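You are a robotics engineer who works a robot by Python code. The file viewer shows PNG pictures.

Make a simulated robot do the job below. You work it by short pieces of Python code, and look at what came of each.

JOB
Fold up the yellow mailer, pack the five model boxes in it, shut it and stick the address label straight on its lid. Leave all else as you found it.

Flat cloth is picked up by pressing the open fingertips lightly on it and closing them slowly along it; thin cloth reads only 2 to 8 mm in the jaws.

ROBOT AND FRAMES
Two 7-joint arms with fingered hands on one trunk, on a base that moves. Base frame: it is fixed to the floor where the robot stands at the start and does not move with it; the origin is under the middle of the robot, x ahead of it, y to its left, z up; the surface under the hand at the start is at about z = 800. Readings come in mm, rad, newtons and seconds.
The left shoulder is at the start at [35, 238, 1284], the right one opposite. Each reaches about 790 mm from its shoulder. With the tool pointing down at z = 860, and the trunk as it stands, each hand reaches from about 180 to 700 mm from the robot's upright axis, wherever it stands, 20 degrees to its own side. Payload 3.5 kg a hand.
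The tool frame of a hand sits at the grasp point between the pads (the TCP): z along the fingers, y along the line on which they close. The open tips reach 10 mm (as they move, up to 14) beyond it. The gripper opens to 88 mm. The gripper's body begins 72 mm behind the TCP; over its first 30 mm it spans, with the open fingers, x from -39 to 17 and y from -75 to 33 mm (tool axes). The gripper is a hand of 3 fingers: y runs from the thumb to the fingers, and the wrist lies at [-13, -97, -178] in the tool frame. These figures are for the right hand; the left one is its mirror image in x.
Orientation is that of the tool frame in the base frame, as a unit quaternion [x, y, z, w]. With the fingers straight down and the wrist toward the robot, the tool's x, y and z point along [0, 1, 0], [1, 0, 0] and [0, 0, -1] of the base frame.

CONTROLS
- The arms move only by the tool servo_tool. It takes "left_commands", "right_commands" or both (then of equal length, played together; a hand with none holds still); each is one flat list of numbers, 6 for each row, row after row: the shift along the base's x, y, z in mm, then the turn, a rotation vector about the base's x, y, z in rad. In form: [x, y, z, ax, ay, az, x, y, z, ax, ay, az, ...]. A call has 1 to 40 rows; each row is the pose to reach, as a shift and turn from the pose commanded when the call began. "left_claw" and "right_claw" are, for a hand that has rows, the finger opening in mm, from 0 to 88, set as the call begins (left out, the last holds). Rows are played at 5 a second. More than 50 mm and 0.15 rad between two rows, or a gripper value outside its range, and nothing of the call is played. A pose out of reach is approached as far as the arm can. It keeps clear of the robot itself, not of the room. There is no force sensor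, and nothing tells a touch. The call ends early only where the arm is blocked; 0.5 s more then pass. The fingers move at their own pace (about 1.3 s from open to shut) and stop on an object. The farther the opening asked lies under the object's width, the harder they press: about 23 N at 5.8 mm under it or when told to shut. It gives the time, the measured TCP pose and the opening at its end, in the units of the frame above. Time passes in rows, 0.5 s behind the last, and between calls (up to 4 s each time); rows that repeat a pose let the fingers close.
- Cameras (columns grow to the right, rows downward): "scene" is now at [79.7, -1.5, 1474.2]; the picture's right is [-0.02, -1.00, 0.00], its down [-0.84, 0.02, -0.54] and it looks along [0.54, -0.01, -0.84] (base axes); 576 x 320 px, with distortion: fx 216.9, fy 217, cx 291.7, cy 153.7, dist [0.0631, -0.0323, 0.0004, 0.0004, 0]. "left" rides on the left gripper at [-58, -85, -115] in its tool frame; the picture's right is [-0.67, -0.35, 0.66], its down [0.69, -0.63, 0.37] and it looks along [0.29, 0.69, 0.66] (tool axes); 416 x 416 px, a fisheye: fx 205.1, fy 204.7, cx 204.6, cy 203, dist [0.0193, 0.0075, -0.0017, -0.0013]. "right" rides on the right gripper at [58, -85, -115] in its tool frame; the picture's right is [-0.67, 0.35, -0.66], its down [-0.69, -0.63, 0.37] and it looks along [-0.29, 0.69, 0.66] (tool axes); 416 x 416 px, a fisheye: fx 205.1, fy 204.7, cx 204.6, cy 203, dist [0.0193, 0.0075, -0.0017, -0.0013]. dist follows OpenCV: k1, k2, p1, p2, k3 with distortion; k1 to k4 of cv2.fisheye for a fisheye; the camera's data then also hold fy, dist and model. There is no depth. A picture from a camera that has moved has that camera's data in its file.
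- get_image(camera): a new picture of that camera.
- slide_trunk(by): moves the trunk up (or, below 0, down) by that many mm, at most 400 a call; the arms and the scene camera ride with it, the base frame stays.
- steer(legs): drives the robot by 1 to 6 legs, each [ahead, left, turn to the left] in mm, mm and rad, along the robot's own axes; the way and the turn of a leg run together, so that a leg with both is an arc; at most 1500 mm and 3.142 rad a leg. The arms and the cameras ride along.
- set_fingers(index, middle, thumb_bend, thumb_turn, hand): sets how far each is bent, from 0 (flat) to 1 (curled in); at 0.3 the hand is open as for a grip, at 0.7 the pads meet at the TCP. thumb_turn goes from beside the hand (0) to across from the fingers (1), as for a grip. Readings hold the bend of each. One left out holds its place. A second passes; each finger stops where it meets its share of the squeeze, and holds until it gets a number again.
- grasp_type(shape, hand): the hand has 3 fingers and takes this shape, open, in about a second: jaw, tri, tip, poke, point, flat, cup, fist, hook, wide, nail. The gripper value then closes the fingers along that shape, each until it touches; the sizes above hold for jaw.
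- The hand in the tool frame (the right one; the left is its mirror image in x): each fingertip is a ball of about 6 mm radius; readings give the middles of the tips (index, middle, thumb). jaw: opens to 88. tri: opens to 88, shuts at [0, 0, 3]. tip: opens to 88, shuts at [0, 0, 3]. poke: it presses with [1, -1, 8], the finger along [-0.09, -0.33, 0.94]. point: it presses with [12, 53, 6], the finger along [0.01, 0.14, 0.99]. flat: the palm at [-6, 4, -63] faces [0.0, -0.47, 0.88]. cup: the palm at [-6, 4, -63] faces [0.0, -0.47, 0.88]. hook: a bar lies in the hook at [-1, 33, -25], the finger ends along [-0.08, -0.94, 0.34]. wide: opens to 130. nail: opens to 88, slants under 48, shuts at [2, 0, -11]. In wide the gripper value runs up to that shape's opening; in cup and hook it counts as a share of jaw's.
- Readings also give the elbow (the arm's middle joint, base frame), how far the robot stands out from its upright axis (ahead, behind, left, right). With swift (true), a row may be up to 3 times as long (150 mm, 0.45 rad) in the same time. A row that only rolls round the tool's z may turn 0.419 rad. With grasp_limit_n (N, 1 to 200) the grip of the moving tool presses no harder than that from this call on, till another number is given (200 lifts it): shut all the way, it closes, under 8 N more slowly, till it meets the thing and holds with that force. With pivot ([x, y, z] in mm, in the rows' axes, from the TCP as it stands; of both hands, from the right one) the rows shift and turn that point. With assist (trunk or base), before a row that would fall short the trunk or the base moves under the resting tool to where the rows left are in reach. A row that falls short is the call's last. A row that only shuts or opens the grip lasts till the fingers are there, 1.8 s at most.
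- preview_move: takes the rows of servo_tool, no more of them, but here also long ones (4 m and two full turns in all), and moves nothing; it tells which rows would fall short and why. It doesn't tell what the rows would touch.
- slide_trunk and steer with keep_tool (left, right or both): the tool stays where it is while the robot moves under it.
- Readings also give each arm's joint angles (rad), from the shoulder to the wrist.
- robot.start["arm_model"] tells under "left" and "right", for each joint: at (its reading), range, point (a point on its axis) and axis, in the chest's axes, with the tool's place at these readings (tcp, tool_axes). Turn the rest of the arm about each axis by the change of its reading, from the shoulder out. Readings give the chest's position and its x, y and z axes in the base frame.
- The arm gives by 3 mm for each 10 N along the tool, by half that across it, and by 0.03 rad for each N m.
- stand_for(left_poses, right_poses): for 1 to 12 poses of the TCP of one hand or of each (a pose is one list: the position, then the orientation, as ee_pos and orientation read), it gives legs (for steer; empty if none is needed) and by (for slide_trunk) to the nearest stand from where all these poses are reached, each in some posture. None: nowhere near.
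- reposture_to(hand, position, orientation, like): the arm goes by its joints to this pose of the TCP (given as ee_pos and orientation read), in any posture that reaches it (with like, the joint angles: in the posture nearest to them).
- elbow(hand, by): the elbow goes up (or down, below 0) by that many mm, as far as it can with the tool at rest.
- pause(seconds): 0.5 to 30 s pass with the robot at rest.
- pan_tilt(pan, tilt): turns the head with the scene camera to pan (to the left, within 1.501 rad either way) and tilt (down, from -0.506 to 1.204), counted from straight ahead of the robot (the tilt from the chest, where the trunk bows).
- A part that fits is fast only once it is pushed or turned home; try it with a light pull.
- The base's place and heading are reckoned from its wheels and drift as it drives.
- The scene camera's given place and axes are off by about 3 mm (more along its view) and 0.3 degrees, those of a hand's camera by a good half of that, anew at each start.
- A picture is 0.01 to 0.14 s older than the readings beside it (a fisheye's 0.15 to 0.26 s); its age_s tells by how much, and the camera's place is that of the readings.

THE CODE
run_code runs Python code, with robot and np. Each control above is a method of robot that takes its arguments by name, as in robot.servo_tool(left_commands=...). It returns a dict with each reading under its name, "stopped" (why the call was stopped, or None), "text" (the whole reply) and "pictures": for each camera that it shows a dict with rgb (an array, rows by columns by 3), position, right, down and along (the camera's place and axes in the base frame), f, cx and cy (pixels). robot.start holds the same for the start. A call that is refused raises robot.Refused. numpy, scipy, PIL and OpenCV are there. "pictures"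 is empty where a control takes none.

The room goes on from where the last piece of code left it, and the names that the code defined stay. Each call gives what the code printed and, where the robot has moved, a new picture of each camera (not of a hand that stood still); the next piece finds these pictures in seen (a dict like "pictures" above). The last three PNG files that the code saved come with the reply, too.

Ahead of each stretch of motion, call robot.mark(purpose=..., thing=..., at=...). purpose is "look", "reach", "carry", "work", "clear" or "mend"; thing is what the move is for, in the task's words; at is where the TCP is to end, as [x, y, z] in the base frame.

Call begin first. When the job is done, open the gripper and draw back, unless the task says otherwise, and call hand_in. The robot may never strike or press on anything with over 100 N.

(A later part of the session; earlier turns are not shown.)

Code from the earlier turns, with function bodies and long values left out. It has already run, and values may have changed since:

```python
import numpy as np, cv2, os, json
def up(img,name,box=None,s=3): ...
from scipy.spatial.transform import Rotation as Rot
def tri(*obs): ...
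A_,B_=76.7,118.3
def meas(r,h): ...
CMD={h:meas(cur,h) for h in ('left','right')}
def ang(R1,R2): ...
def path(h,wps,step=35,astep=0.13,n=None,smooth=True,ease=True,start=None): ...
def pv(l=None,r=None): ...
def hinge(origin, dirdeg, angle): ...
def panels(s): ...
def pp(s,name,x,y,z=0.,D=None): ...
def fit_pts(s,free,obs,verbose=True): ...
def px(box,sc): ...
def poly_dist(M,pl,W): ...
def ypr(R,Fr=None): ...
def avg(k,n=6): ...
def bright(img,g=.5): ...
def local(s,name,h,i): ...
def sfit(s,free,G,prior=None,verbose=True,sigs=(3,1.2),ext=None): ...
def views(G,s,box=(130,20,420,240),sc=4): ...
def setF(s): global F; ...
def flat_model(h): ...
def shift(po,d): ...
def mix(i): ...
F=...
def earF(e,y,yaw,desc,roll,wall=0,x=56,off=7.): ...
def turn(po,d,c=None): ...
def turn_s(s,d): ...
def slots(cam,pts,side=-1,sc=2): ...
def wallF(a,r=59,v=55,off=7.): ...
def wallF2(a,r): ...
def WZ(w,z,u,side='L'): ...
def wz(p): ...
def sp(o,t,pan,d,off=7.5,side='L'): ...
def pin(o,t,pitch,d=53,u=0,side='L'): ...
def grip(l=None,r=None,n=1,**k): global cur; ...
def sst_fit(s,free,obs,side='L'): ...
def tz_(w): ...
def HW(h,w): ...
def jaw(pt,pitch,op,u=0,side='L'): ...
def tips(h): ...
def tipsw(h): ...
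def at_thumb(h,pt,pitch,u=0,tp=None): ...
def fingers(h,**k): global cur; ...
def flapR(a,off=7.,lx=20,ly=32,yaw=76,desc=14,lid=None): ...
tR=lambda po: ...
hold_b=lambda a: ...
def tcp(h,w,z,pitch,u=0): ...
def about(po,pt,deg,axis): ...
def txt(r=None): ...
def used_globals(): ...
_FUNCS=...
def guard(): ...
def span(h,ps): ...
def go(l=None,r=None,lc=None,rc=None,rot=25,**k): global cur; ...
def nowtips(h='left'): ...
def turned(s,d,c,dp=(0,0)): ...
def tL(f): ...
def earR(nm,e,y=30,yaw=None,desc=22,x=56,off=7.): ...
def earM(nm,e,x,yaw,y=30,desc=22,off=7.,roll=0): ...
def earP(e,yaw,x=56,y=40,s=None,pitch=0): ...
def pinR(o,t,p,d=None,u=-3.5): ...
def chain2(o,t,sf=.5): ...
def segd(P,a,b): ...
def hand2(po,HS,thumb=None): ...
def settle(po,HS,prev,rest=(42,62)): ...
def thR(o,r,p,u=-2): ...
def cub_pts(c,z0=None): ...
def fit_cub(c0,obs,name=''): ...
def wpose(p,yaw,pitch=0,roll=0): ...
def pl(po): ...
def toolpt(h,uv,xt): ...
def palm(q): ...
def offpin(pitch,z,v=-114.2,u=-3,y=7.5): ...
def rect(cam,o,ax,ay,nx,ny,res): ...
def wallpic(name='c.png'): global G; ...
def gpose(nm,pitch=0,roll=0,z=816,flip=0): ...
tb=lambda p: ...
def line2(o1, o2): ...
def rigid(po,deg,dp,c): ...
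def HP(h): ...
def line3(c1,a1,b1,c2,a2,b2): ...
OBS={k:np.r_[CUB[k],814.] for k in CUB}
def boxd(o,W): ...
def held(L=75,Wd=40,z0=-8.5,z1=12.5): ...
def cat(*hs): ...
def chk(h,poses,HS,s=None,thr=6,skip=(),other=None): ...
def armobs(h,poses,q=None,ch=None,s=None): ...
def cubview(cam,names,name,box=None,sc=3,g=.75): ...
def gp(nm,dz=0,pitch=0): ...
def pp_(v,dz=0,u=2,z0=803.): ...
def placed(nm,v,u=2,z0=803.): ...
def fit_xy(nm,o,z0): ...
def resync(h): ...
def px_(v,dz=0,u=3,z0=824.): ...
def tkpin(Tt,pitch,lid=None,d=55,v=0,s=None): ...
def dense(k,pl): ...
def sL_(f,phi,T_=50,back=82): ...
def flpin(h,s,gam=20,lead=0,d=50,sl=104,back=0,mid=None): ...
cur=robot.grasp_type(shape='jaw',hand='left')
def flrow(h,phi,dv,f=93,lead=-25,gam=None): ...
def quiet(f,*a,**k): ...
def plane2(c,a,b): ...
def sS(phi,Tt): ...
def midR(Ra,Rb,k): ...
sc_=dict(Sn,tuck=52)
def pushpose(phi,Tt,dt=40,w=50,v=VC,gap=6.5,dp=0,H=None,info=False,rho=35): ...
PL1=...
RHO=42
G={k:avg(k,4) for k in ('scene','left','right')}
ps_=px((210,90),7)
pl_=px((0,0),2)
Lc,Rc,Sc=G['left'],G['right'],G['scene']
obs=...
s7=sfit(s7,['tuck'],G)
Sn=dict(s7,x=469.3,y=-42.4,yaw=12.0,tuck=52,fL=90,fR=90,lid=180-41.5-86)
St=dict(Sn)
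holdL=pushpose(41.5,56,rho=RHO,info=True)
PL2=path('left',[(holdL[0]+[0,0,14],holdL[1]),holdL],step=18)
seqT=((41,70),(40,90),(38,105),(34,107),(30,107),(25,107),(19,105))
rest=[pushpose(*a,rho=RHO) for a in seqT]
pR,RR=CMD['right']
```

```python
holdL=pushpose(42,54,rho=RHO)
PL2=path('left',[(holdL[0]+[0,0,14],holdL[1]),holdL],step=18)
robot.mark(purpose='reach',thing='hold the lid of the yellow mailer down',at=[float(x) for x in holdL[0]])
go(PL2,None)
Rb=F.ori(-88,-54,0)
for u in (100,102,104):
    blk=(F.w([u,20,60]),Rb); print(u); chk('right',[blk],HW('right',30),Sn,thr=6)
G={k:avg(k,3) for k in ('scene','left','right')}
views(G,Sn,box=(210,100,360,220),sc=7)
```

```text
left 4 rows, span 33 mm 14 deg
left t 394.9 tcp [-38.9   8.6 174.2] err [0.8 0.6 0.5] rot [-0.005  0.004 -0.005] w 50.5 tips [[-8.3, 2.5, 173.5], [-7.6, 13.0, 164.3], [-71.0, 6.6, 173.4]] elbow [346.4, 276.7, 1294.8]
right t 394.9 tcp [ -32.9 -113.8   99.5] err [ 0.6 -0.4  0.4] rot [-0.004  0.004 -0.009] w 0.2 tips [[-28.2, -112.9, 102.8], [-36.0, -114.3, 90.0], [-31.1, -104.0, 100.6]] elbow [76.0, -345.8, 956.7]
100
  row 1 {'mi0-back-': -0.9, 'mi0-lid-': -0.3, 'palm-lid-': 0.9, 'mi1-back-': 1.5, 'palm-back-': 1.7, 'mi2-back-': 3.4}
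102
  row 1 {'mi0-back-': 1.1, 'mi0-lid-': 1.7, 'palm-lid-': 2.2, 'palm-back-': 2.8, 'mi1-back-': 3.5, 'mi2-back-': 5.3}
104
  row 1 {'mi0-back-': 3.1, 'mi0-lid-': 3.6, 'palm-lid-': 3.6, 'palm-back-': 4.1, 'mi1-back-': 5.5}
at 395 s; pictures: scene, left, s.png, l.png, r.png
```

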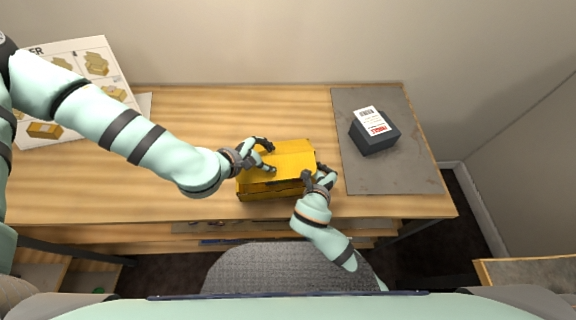

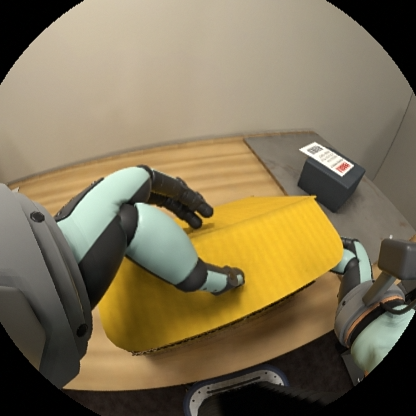

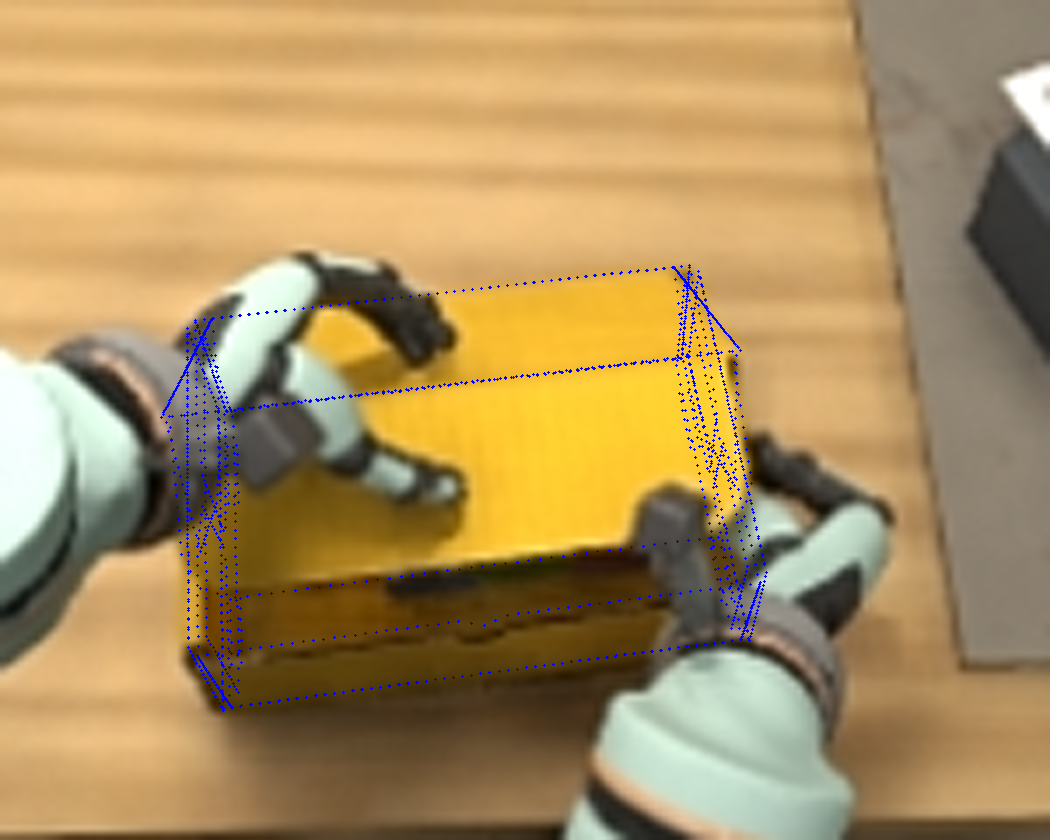

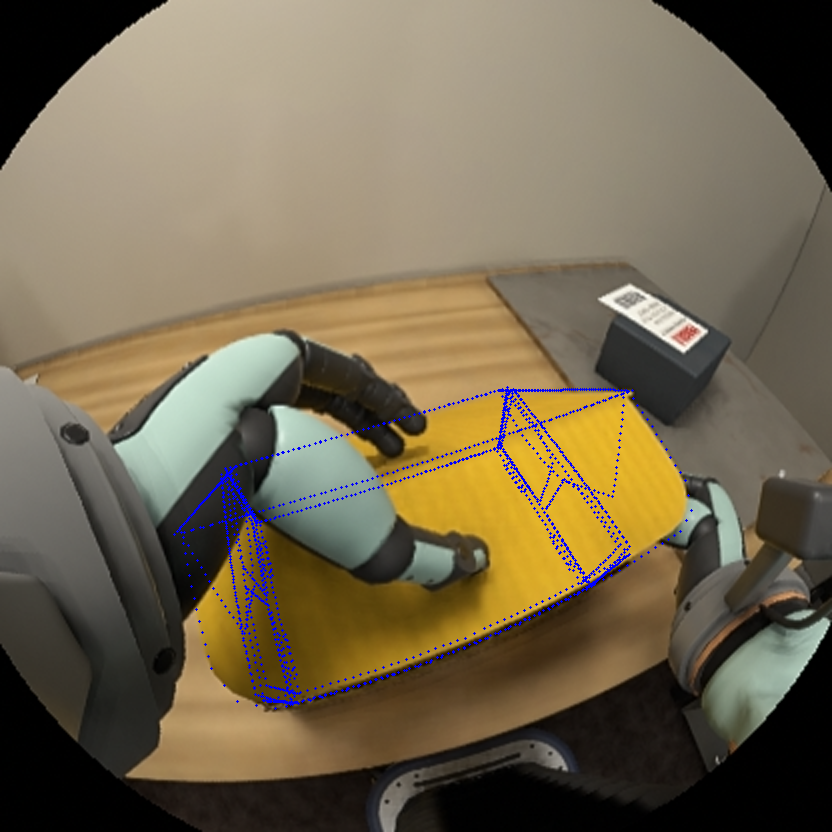

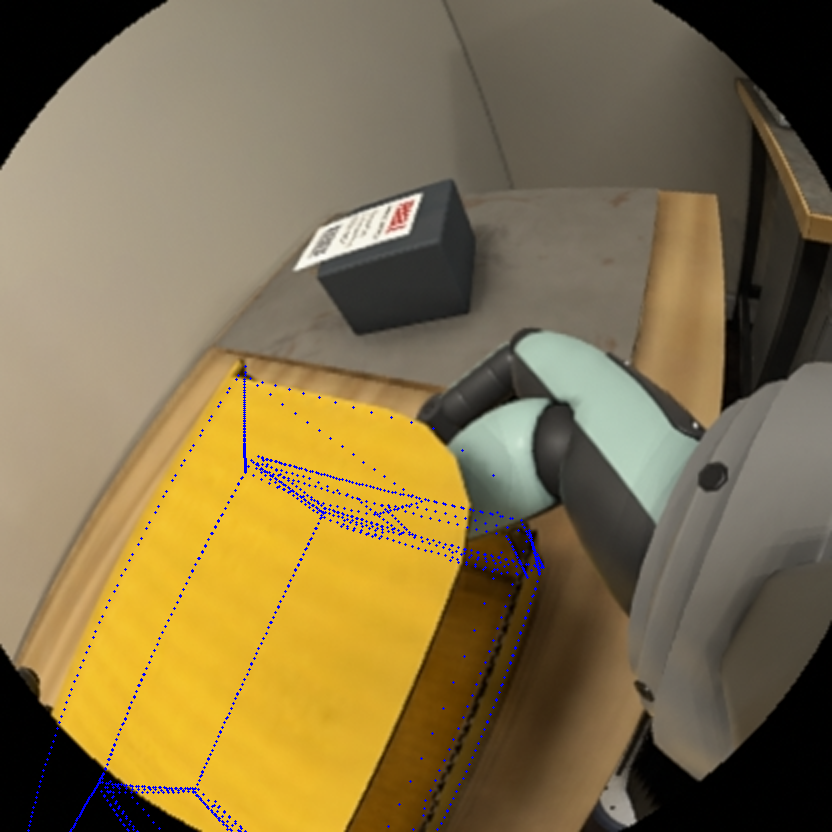

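```python
Rb=F.ori(-83,-54,0)
for u in (96,98,100):
    blk=(F.w([u,20,72]),Rb); print(u); chk('right',[blk],HW('right',34),Sn,thr=6)
blk=(F.w([101,20,72]),Rb)
ws=[(pR+F.R@np.array([-32,-14,8]),RR),(F.w([-58,-165,125]),midR(RR,Rb,.15)),(F.w([10,-175,140]),midR(RR,Rb,.5)),(F.w([100,-120,120]),midR(RR,Rb,.85)),(F.w([114,-25,82]),Rb),blk]
PR1=path('right',ws,step=42); print(len(PR1))
chk('right',PR1,HW('right',34),Sn,thr=8,other=(holdL,HW('left',50)),skip=('red','white','blue','green','purple'))
t=pv(None,PR1); q=armobs('right',PR1,s=Sn)
```

```text
96
  row 1 {'mi1-back-': -0.0, 'mi2-back-': 0.2, 'mi0-back-': 0.2, 'mi0-lid-': 0.7}
98
  row 1 {'mi1-back-': 2.0, 'mi2-back-': 2.2, 'mi0-back-': 2.2, 'mi0-lid-': 2.7}
100
  row 1 {'mi1-back-': 4.0, 'mi2-back-': 4.2, 'mi0-back-': 4.2, 'mi0-lid-': 4.7}
14
  row 1 {'th2-fR+': 4.1}
  row 14 {'mi1-back-': 5.0, 'mi2-back-': 5.2, 'mi0-back-': 5.2, 'mi0-lid-': 5.7}
preview: every row is in reach
right fingertips at the last pose, as now bent (base frame): [[568.0, 2.0, 872.0], [556.0, -5.0, 870.0], [561.0, 6.0, 878.0]]
right arm {'table': (159, 1), 'err': (0, 14), 'near': (305, 4), 'far': (-565, 14), 'disp': (180, 10), 'label': (190, 10), 'lid': (42, 14), 'fL': (172, 14), 'fR': (48, 14), 'tuck': (42, 14)} end elbow [ 326. -220. 1077.] [ 0.92 -0.28  0.1   0.78  0.73 -1.89  2.3 ]
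at 395 s; pictures: scene
```

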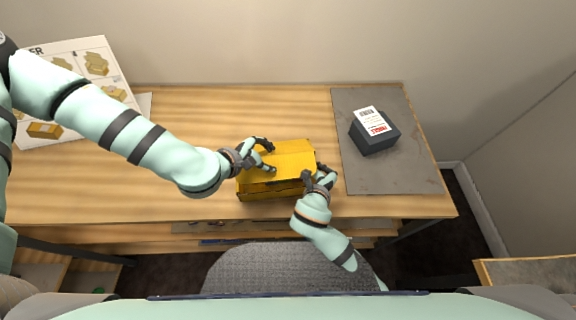

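```python
ws[0]=(pR+F.R@np.array([-32,-11,9]),RR)
PR1=path('right',ws,step=40); PR1=[(pR+F.R@np.array([-3,0,1]),RR)]+PR1
chk('right',PR1,HW('right',38),Sn,thr=6,other=(holdL,HW('left',50)),skip=('red','white','blue','green','purple'))
t=pv(None,PR1); assert 'short' not in t
robot.mark(purpose='reach',thing='back wall of the yellow mailer, to steady it',at=[float(x) for x in blk[0]])
go(None,PR1,rc=38,rot=80)
G={k:avg(k,4) for k in ('scene','left','right')}
views(G,Sn,box=(210,100,360,220),sc=7)
```

```text
row 15 {'mi0-back-': 5.2, 'mi1-back-': 5.2, 'mi2-back-': 5.4, 'mi0-lid-': 5.8}
preview: every row is in reach
right fingertips at the last pose, as now bent (base frame): [[568.0, 2.0, 872.0], [556.0, -5.0, 870.0], [561.0, 6.0, 878.0]]
right 15 rows, span 191 mm 73 deg
STOPPED clock: 398.9
left_ee_pos: [427.1, -41.2, 975.9]
left_orientation: [0.581, 0.729, -0.246, 0.266]
left_grip_width: 52.0
left_shape: jaw
left_bend: [0.47, 0.48, 0.44, 1.0]
left_fingertips: [[-5.0, 30.6, 3.3], [8.7, 29.9, 2.6], [1.6, -31.9, 3.4]]
left_joint angles: [1.599, 0.859, -2.138, 2.328, 2.721, 1.147, -0.405]
left_elbow: [343.5, 280.2, 1295.2]
right_ee_pos: [579.7, -20.7, 902.4]
right_orientation: [0.884, 0.155, -0.071, -0.436]
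right_grip_width: 33.6
right_shape: wide
right_bend: [0.54, 0.53, 0.55, 0.99]
right_fingertips: [[5.1, 23.4, 2.6], [-11.7, 23.9, 4.4], [1.4, -22.0, 2.2]]
right_joint angles: [0.97, -0.019, -0.391, 0.852, 1.255, -1.894, 2.505]
right_elbow: [362.0, -270.0, 1087.7]
right joints allow a turn about the tool's z of: [0.349, -2.443]
trunk travel left (down, up): [-332.0, 123.0]
robot x, y, heading: [66.8, -117.4, 0.092]
stands out: [607.0, 245.0, 445.0, 307.0]
chest position: [48.3, -119.2, 1257.0]
chest axes: [[0.9951, 0.09, -0.0414], [-0.0901, 0.9959, -0.0016], [0.0411, 0.0053, 0.9991]]
head pan, tilt: [-0.019, 0.965]
stopped in row 15 (right hand): the arm was blocked; the commanded pose is now the measured one
TXT: stopped in row 15 (right hand): the arm was blocked; the commanded pose is now the measured one
left t 398.9 tcp [-41.    9.9 175.9] err [-1.3  2.   2.2] rot [-0.007 -0.    -0.003] w 52.0 tips [[-10.4, 3.9, 175.3], [-11.5, 14.5, 166.6], [-73.1, 9.0, 173.9]] elbow [343.5, 280.2, 1295.2]
right t 398.9 tcp [112.5  -1.7 102.4] err [ 11.5 -21.7  30.4] rot [-0.026 -0.013  0.011] w 33.6 tips [[119.4, -13.1, 82.3], [102.6, -14.2, 80.7], [111.7, 13.5, 118.5]] elbow [362.0, -270.0, 1087.7]
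at 399 s; pictures: scene, right, s.png, l.png, r.png
```

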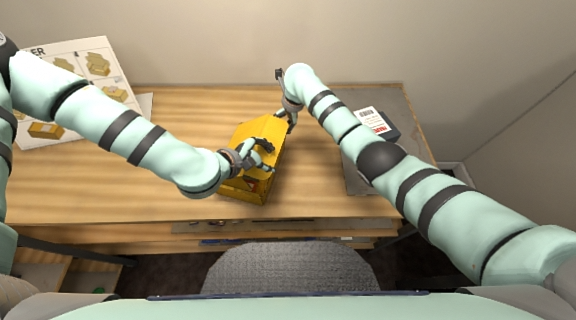

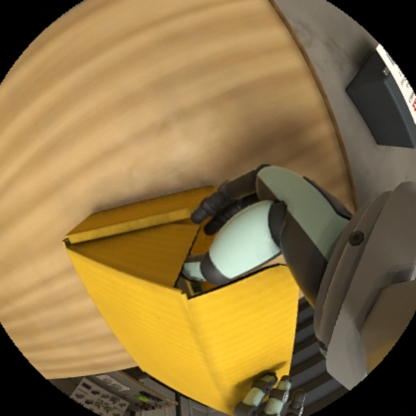

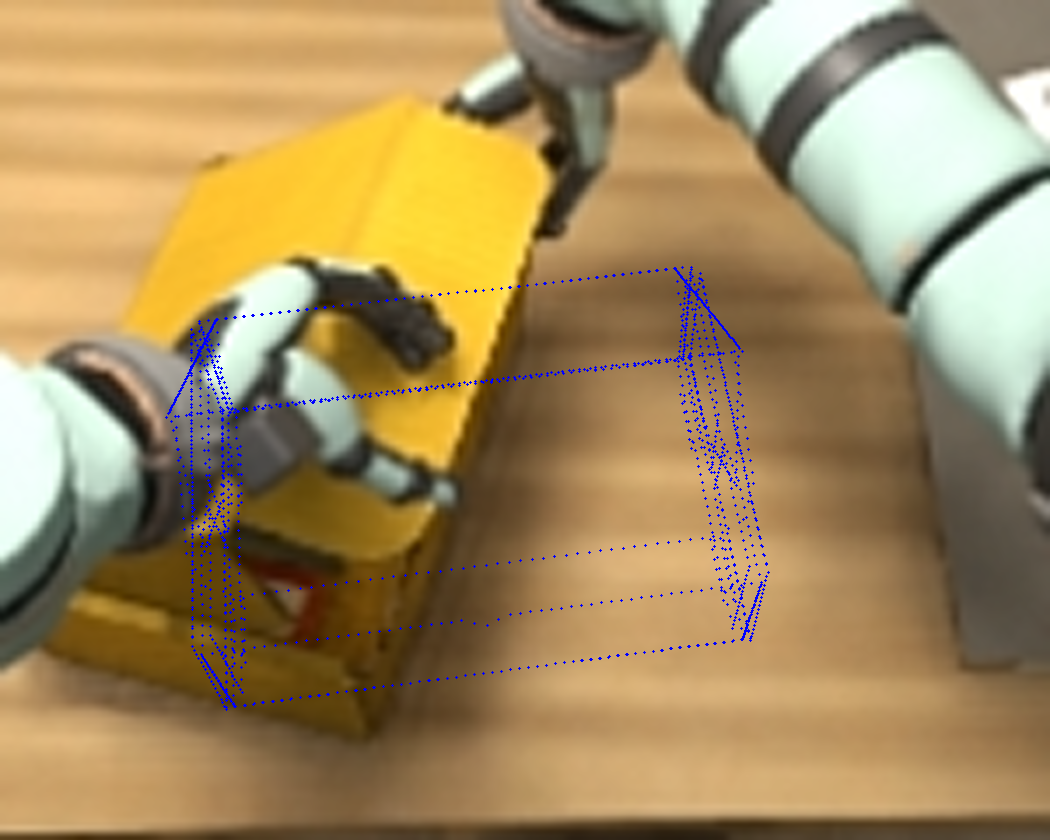

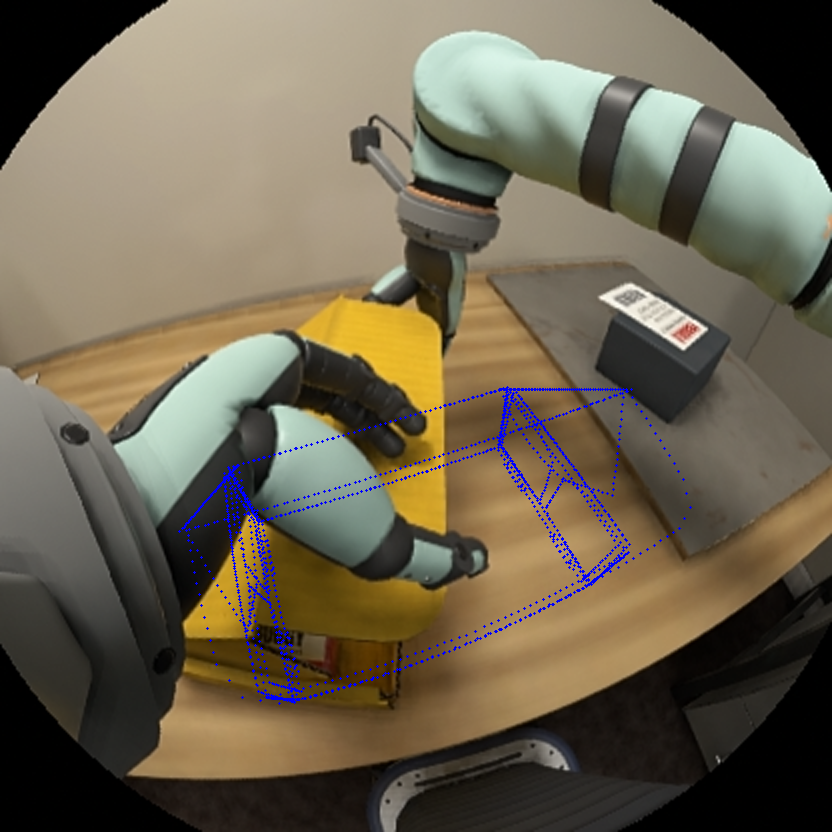

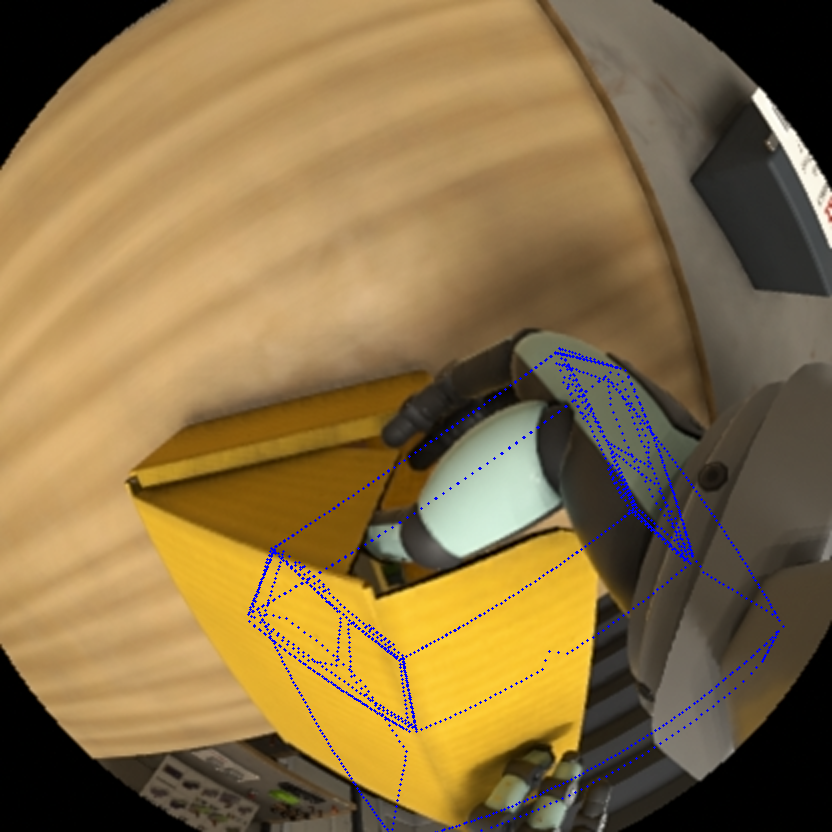

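```python
CMD['right']=meas(cur,'right'); d=resync('right'); dl=resync('left')
print(robot.preview_move(right_commands=[0]*6)['text'])
ps_=px((210,100),7); pl_=px((0,0),2); Lc,Rc,Sc=G['left'],G['right'],G['scene']
obs=[(Sc,ps_(410,95),'lid',151.5,-107),(Sc,ps_(203,168),'lid',0,-107),(Sc,ps_(372,738),'base',-A_,B_),(Sc,ps_(45,652),'base',A_,B_),
     (Lc,pl_(341,297),'lid',151.5,-107),(Rc,pl_(367,586),'lid',151.5,-107),(Rc,pl_(133,497),'lid',0,-107),(Rc,pl_(187,427),'base',A_,-B_),(Rc,pl_(425,372),'base',-A_,-B_)]
s8=fit_pts(dict(Sn,yaw=75,x=470,y=20),['x','y','yaw','lid'],obs)
s8b=fit_pts(s8,['x','y','yaw','lid','dz','rx','ry'],obs)
s8=sfit(s8,['tuck'],G)
views(G,s8,box=(190,90,340,220),sc=7)
for h in ('left','right'):
    print(h,'lid',[local(s8,'lid',h,i) for i in range(3)],'tuck',[local(s8,'tuck',h,i) for i in range(3)],'base',[local(s8,'base',h,i) for i in range(3)])
    chk(h,[meas(cur,h)],HW(h,cur[h+'_grip_width']),s8,thr=8,skip=('red','white','blue','green','purple'))
```

```text
right cmd shift [ 1.9 -3.9 -5.5]
left cmd shift [-0.4  0.7  0.9]
every row is in reach
right fingertips at the last pose, as now bent (base frame): [[590.0, -34.0, 877.0], [575.0, -39.0, 875.0], [578.0, -10.0, 913.0]]
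{'x': 491.2, 'y': 44.6, 'yaw': 78.9, 'lid': 57.0} res px [1.3 0.7 0.3 0.3 1.2 1.  1.4 1.4 2.7]
{'x': 489.9, 'y': 43.1, 'yaw': 78.7, 'lid': 58.5, 'dz': 1.3, 'rx': 0.3, 'ry': 1.7} res px [1.2 1.1 0.2 0.6 0.9 0.2 0.6 0.6 0.5]
{'tuck': 45.9} cost 374.0
left lid [array([198. ,  15.9,  22.6]), array([185.4,  21.1,  23.9]), array([213.1,  75.5,  35.7])] tuck [array([ 49.7,  15.9, -18.7]), array([41.8, 21.1, -8.7]), array([ 69.6,  75.5, -20.4])] base [array([-90.1,  15.9, 173.8]), array([-80.7,  21.1, 165.1]), array([-110. ,   75.5,  172.4])]
  row 1 {'mi2-tuck-': 0.0, 'mi1-tuck-': 6.4}
right lid [array([ 113.9, -110.2,   75.7]), array([119. , -95.2,  81.6]), array([118.5, -92.7,  33.9])] tuck [array([  29.3, -110.2,   78.6]), array([ 37. , -95.2,  79. ]), array([  2.4, -92.7,  46.2])] base [array([ -54.8, -110.2,   80.8]), array([-62.4, -95.2,  79.2]), array([-33.3, -92.7, 117. ])]
  row 1 {'th0-tuck+': -7.4, 'th1-tuck+': -3.0, 'ix2-sR-': 0.2, 'th1-fR+': 0.8, 'ix1-sR-': 1.2, 'ix2-iR-': 1.6}
at 399 s; pictures: scene, s.png, l.png, r.png
```

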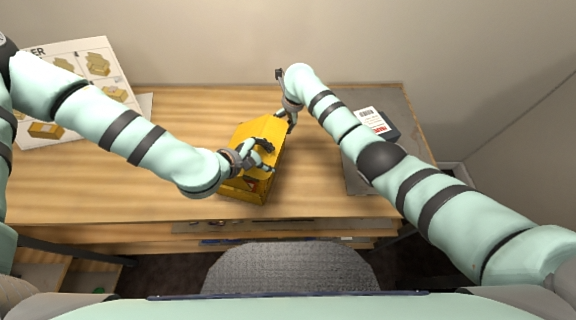

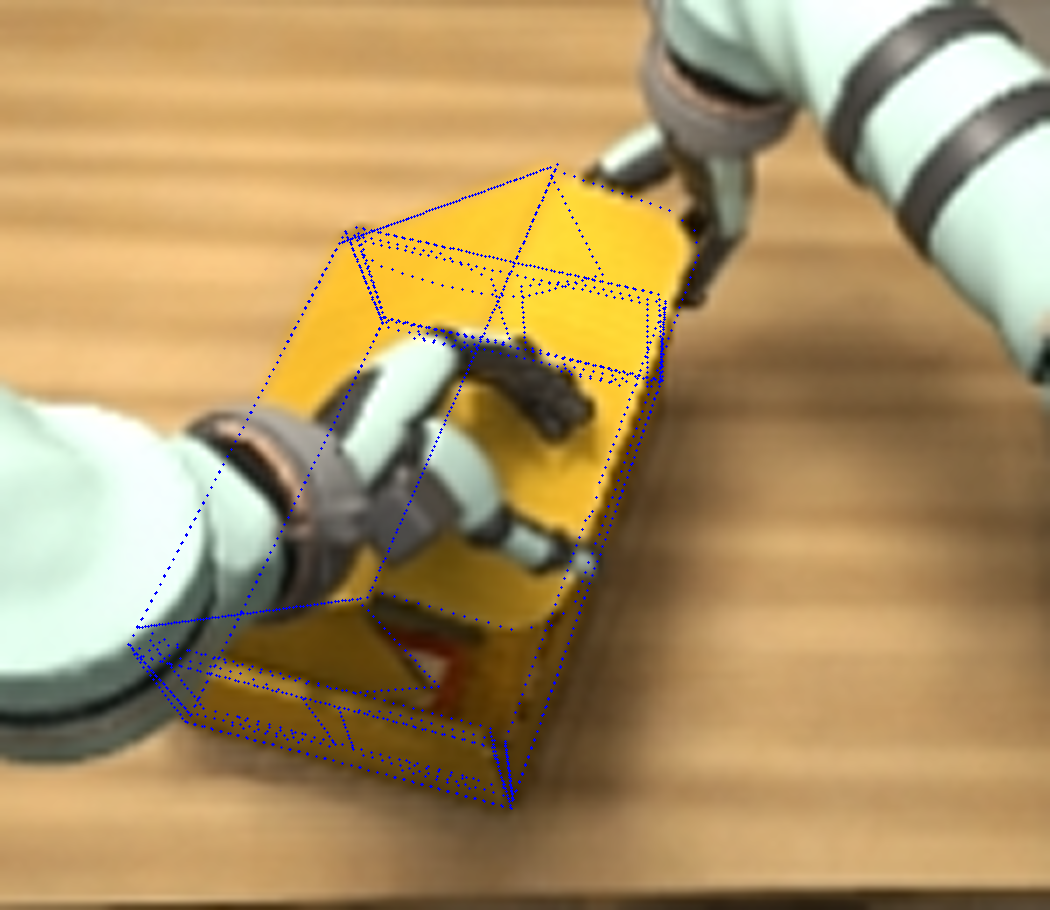

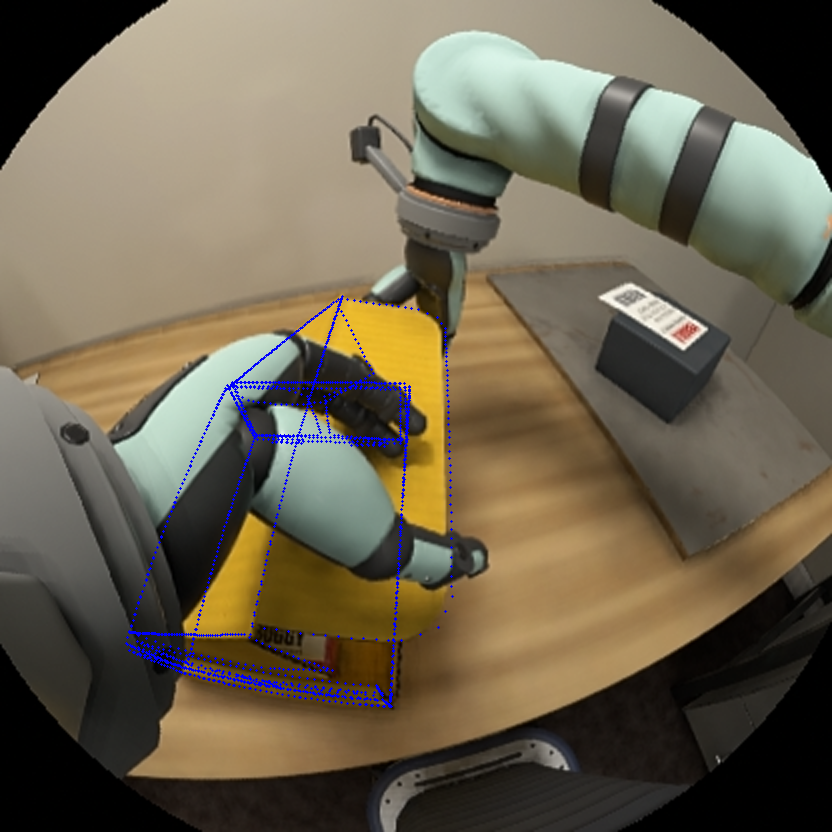

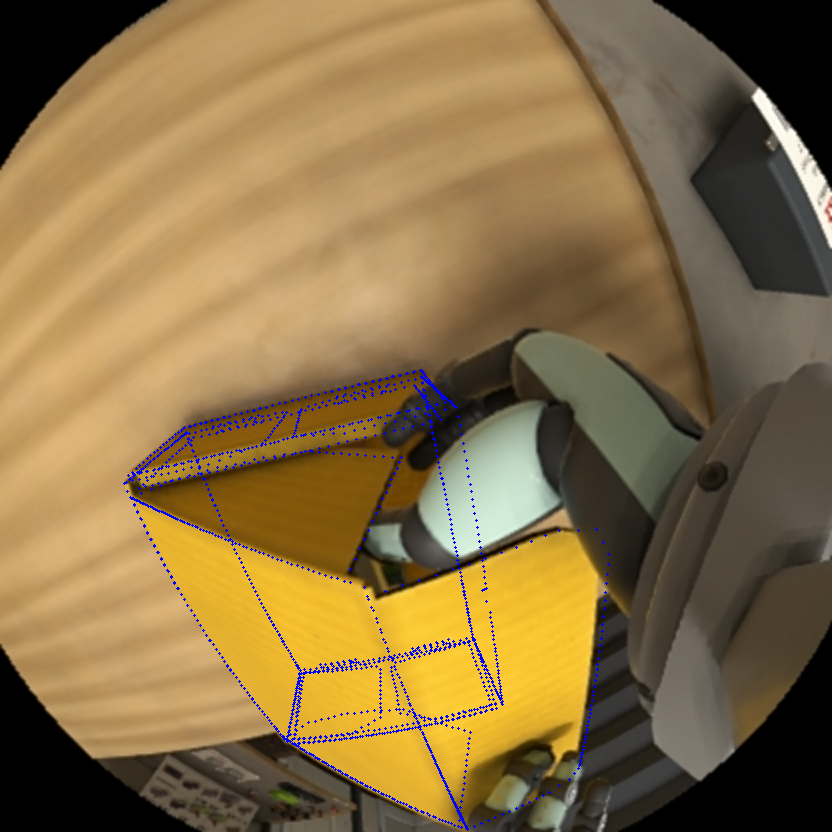

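```python
_panels0=panels
def panels(s):
    D=_panels0(s); Ml=D['lid'][0]
    D['lid']=(Ml,[(0,-107),(151.5,-107),(151.5,107),(0,107)])
    D['tuck']=(Ml@hinge((151.5,0,0),0,s['tuck']),[(0,-104),(46,-102.5),(54,-100),(60,-95),(64,-85),(64,85),(60,95),(54,100),(46,102.5),(0,104)])
    return D
for k in ('red','white','blue','green','purple'): OBS.pop(k)
s8=sfit(s8,['x','y','yaw','lid','tuck'],G)
St=dict(s8); setF(St)
pm,Rm=meas(cur,'right'); print('R',F.l(pm).round(1),ypr(Rm)); 
CMD['right']=(pm+d,Rm); CMD['left']=(CMD['left'][0],CMD['left'][1])
print('cmd',F.l(CMD['right'][0]).round(1))
for h in ('left','right'): chk(h,[meas(cur,h)],HW(h,cur[h+'_grip_width']),St,thr=8)
up(bright(G['right']['rgb'],.6),'r.png',(140,150,330,340),6); views({'scene':G['scene'],'left':G['left']},St,box=(190,90,340,220),sc=7)
```

```text
{'x': 490.3, 'y': 43.7, 'yaw': 78.5, 'lid': 56.4, 'tuck': 51.5} cost 341.5
R [ -45.3 -100.5  102.4] [-149.  -52.    1.]
cmd [ -48.7 -103.1   96.9]
  row 1 {'mi2-tuck-': 1.1, 'mi1-tuck-': 6.3}
  row 1 {'th0-tuck+': -6.2, 'th1-tuck+': -1.6, 'th1-fR+': -0.7, 'ix2-sR-': 0.1, 'ix1-sR-': 1.2, 'ix2-iR-': 1.6}
at 399 s; pictures: r.png, s.png, l.png
```

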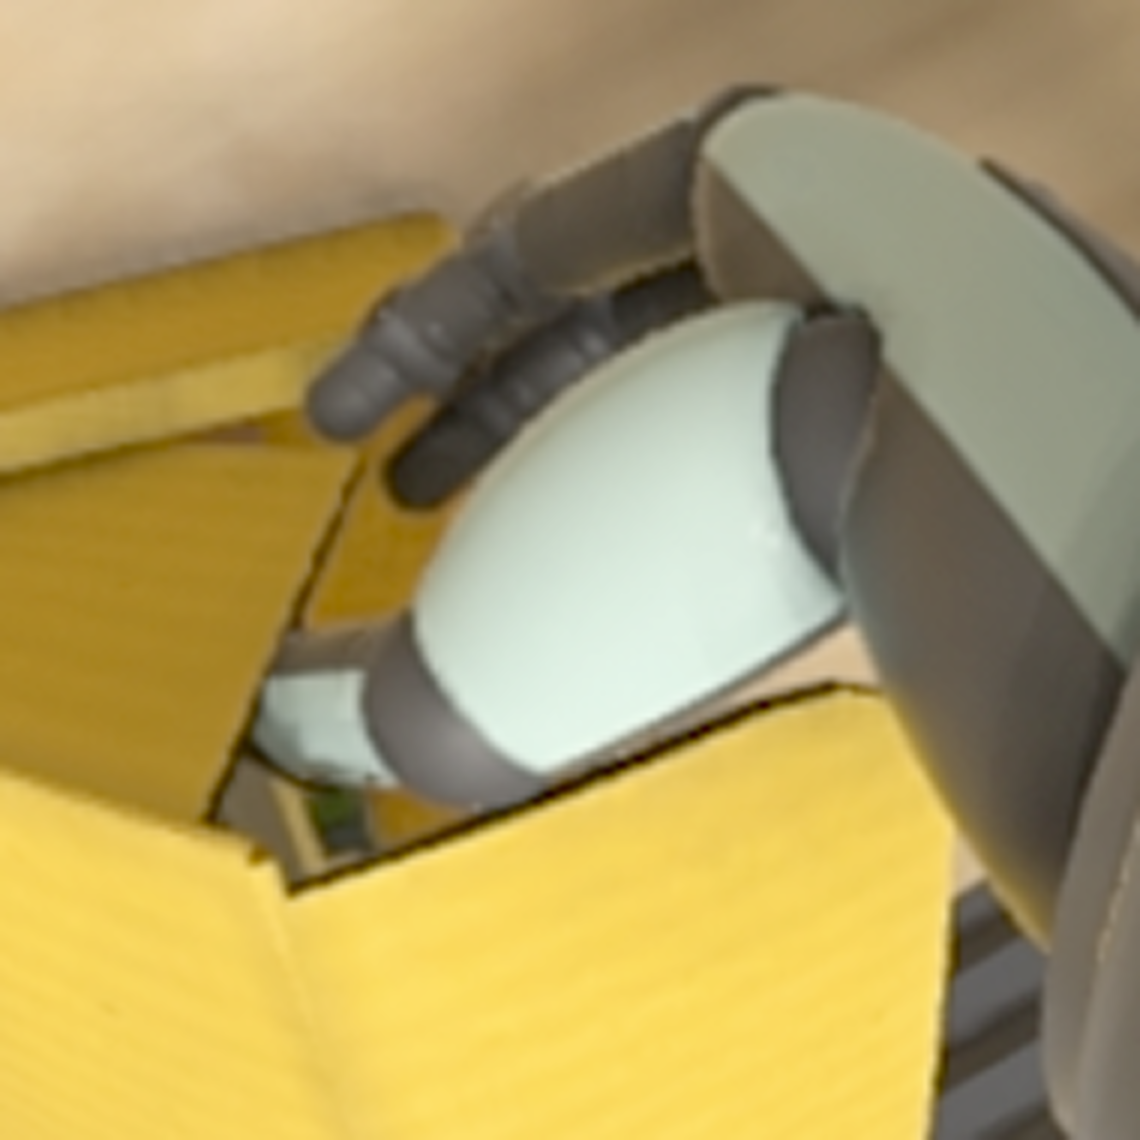

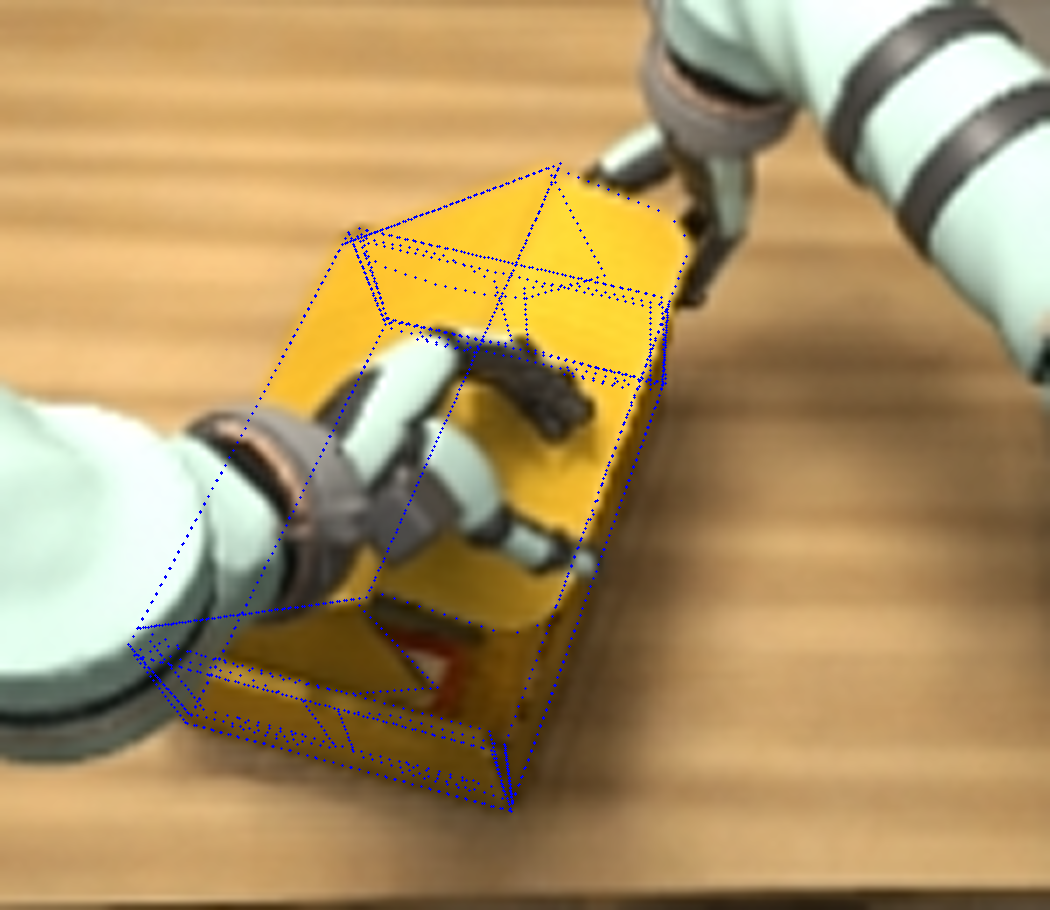

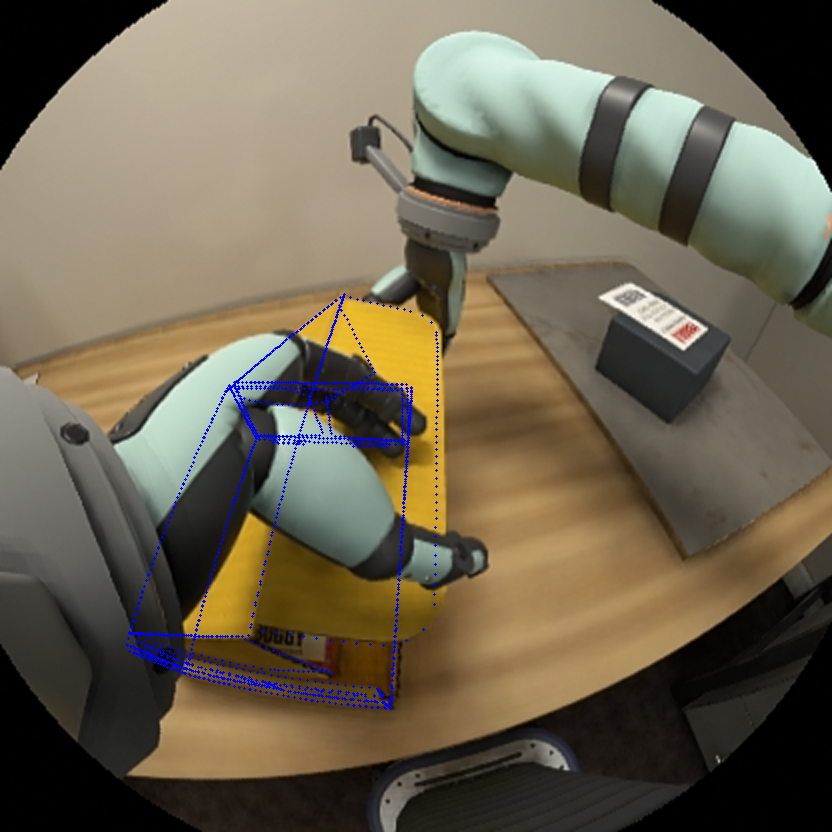

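```python
from scipy.optimize import minimize
Dp=panels(St); keys=['fR','tuck','lid','sR','iR','oR','front','eFR']
def clr_all(po,HS,off={'tuck':5}):
    W=HS[0]@po[1].T+po[0]; out=[]
    for k in keys:
        M,pl__=Dp[k]; out.append((poly_dist(M,pl__,W)[0]-HS[1]).min()+off.get(k,0))
    return np.array(out)
HSr=HW('right',36); sel=np.array([n[:2] in('th','ix','mi','pa') for n in HSr[2]]); HSr=tuple(a[sel] for a in HSr)
print(dict(zip(keys,clr_all((pm,Rm),HSr).round(1))))
po=(pm.copy(),Rm.copy()); EX=[]
for it in range(14):
    def mk(x): return (po[0]+F.R@x[:3],Rot.from_rotvec(F.R@x[3:]/100).as_matrix()@po[1])
    def cost(x):
        c=clr_all(mk(x),HSr); c2=clr_all(mk(x/2),HSr)
        return 4*np.log(np.exp(-np.minimum(c,c2+2)/2).sum())+.25*x[0]+.2*x[1]+.05*(x[:3]@x[:3])+.08*(x[3:]@x[3:])
    r=minimize(cost,np.zeros(6),method='Powell',options=dict(xtol=.1,ftol=1e-3,maxfev=500)); po=mk(r.x); EX.append(po)
    print(it,(F.l(po[0])).round(1),ypr(po[1]),clr_all(po,HSr).round(0))
```

```text
{'fR': np.float64(-0.6), 'tuck': np.float64(-1.3), 'lid': np.float64(4.8), 'sR': np.float64(-0.9), 'iR': np.float64(0.6), 'oR': np.float64(1.9), 'front': np.float64(3.1), 'eFR': np.float64(2.2)}
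0 [ -48.  -102.   103.8] [-149.  -52.    0.] [-1. -1.  6.  1.  2.  3.  3.  3.]
1 [ -56.  -105.5  107.9] [-148.  -53.    0.] [ 1.  1. 13.  4.  6.  6.  6.  7.]
2 [ -64.1 -107.3  110.5] [-148.  -54.   -0.] [ 3.  3. 18.  7.  9.  8.  8. 10.]
3 [ -70.6 -113.9  113.2] [-148.  -54.   -1.] [ 8.  7. 21. 11. 14. 11. 11. 13.]
4 [ -76.3 -120.5  114.8] [-148.  -54.   -1.] [14. 12. 25. 17. 20. 16. 15. 16.]
5 [ -81.6 -128.3  115.8] [-148.  -54.   -2.] [22. 18. 32. 24. 27. 22. 20. 22.]
6 [ -87.  -137.3  118. ] [-148.  -54.   -2.] [31. 27. 40. 32. 36. 30. 29. 30.]
7 [ -92.5 -147.2  120.4] [-148.  -55.   -3.] [42. 37. 50. 42. 46. 40. 40. 40.]
8 [ -98.2 -157.4  122.6] [-148.  -55.   -3.] [53. 48. 60. 53. 57. 51. 51. 51.]
9 [-103.8 -167.8  123.1] [-148.  -54.   -3.] [65. 58. 71. 64. 68. 61. 61. 62.]
10 [-110.  -178.2  123.6] [-148.  -54.   -4.] [76. 69. 82. 75. 80. 72. 73. 73.]
11 [-116.1 -188.9  123.9] [-148.  -54.   -4.] [88. 81. 94. 87. 91. 84. 84. 85.]
12 [-122.5 -199.7  124.3] [-148.  -54.   -4.] [101.  93. 106.  99. 103.  96.  96.  97.]
13 [-128.8 -210.6  125. ] [-148.  -54.   -4.] [113. 105. 118. 109. 115. 108. 109. 109.]
at 399 s; pictures: none, as the robot has not moved
```

```python
Rr=[(F.w(p),Rm) for p in ([-50,-103,104],[-56,-105,108],[-63,-107,110.5],[-70,-112,113],[-78,-121,115],[-88,-136,119])]
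t=pv(None,Rr); assert 'short' not in t
robot.mark(purpose='mend',thing='free the right thumb from the dust flap of the yellow mailer',at=[float(x) for x in Rr[-1][0]])
go(None,Rr)
print(cur['right_joint angles'],cur['right_fingertips']); d=resync('right')
G={k:avg(k,4) for k in ('scene','left','right')}
s9=sfit(St,['x','y','yaw','lid','tuck'],G)
views(G,s9,box=(190,90,340,220),sc=7)
```

```text
preview: every row is in reach
right fingertips at the last pose, as now bent (base frame): [[614.0, -79.0, 899.0], [599.0, -84.0, 897.0], [602.0, -55.0, 935.0]]
Traceback (most recent call last):
  File "code287", line 4, in <module>
    go(None,Rr)
    ~~^^^^^^^^^
  File "code115", line 12, in go
    guard()
    ~~~~~^^
  File "code115", line 6, in guard
    for k,v in _FUNCS.items(): assert globals()[k] is v,'overwritten '+k
                                      ^^^^^^^^^^^^^^^^^
AssertionError: overwritten panels
at 399 s; pictures: scene
```

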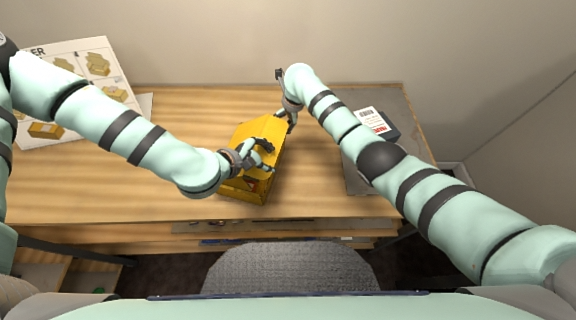

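```python
_FUNCS['panels']=panels
robot.mark(purpose='mend',thing='free the right thumb from the dust flap of the yellow mailer',at=[float(x) for x in Rr[-1][0]])
go(None,Rr)
print(cur['right_joint angles'],cur['right_fingertips']); d=resync('right')
G={k:avg(k,4) for k in ('scene','left','right')}
s9=sfit(St,['x','y','yaw','lid','tuck'],G)
views(G,s9,box=(190,90,340,220),sc=7)
```

```text
right 6 rows, span 56 mm 0 deg
left t 401.2 tcp [-97.2  43.4 175.3] err [-0.1  0.4  1.6] rot [-0.002  0.002 -0.002] w 53.8 tips [[-90.5, 12.9, 174.7], [-80.8, 17.6, 165.5], [-110.9, 72.3, 173.3]] elbow [343.5, 280.2, 1295.2]
right t 401.2 tcp [ -88.3 -135.1  117.3] err [-0.3  0.9 -1.7] rot [ 0.006 -0.001 -0.002] w 33.6 tips [[-95.0, -145.8, 98.1], [-101.8, -132.6, 99.2], [-75.3, -126.4, 134.2]] elbow [366.7, -300.1, 1093.3]
[0.958, 0.07, -0.328, 0.918, 1.333, -2.009, 2.499] [[5.6, 22.1, 2.7], [-9.2, 20.6, 2.8], [-0.7, -22.9, 2.2]]
right cmd shift [-0.7  0.3 -0.5]
{'x': 499.3, 'y': 35.3, 'yaw': 73.3, 'lid': 54.9, 'tuck': 62.8} cost 533.8
at 401 s; pictures: scene, right, s.png, l.png, r.png
```

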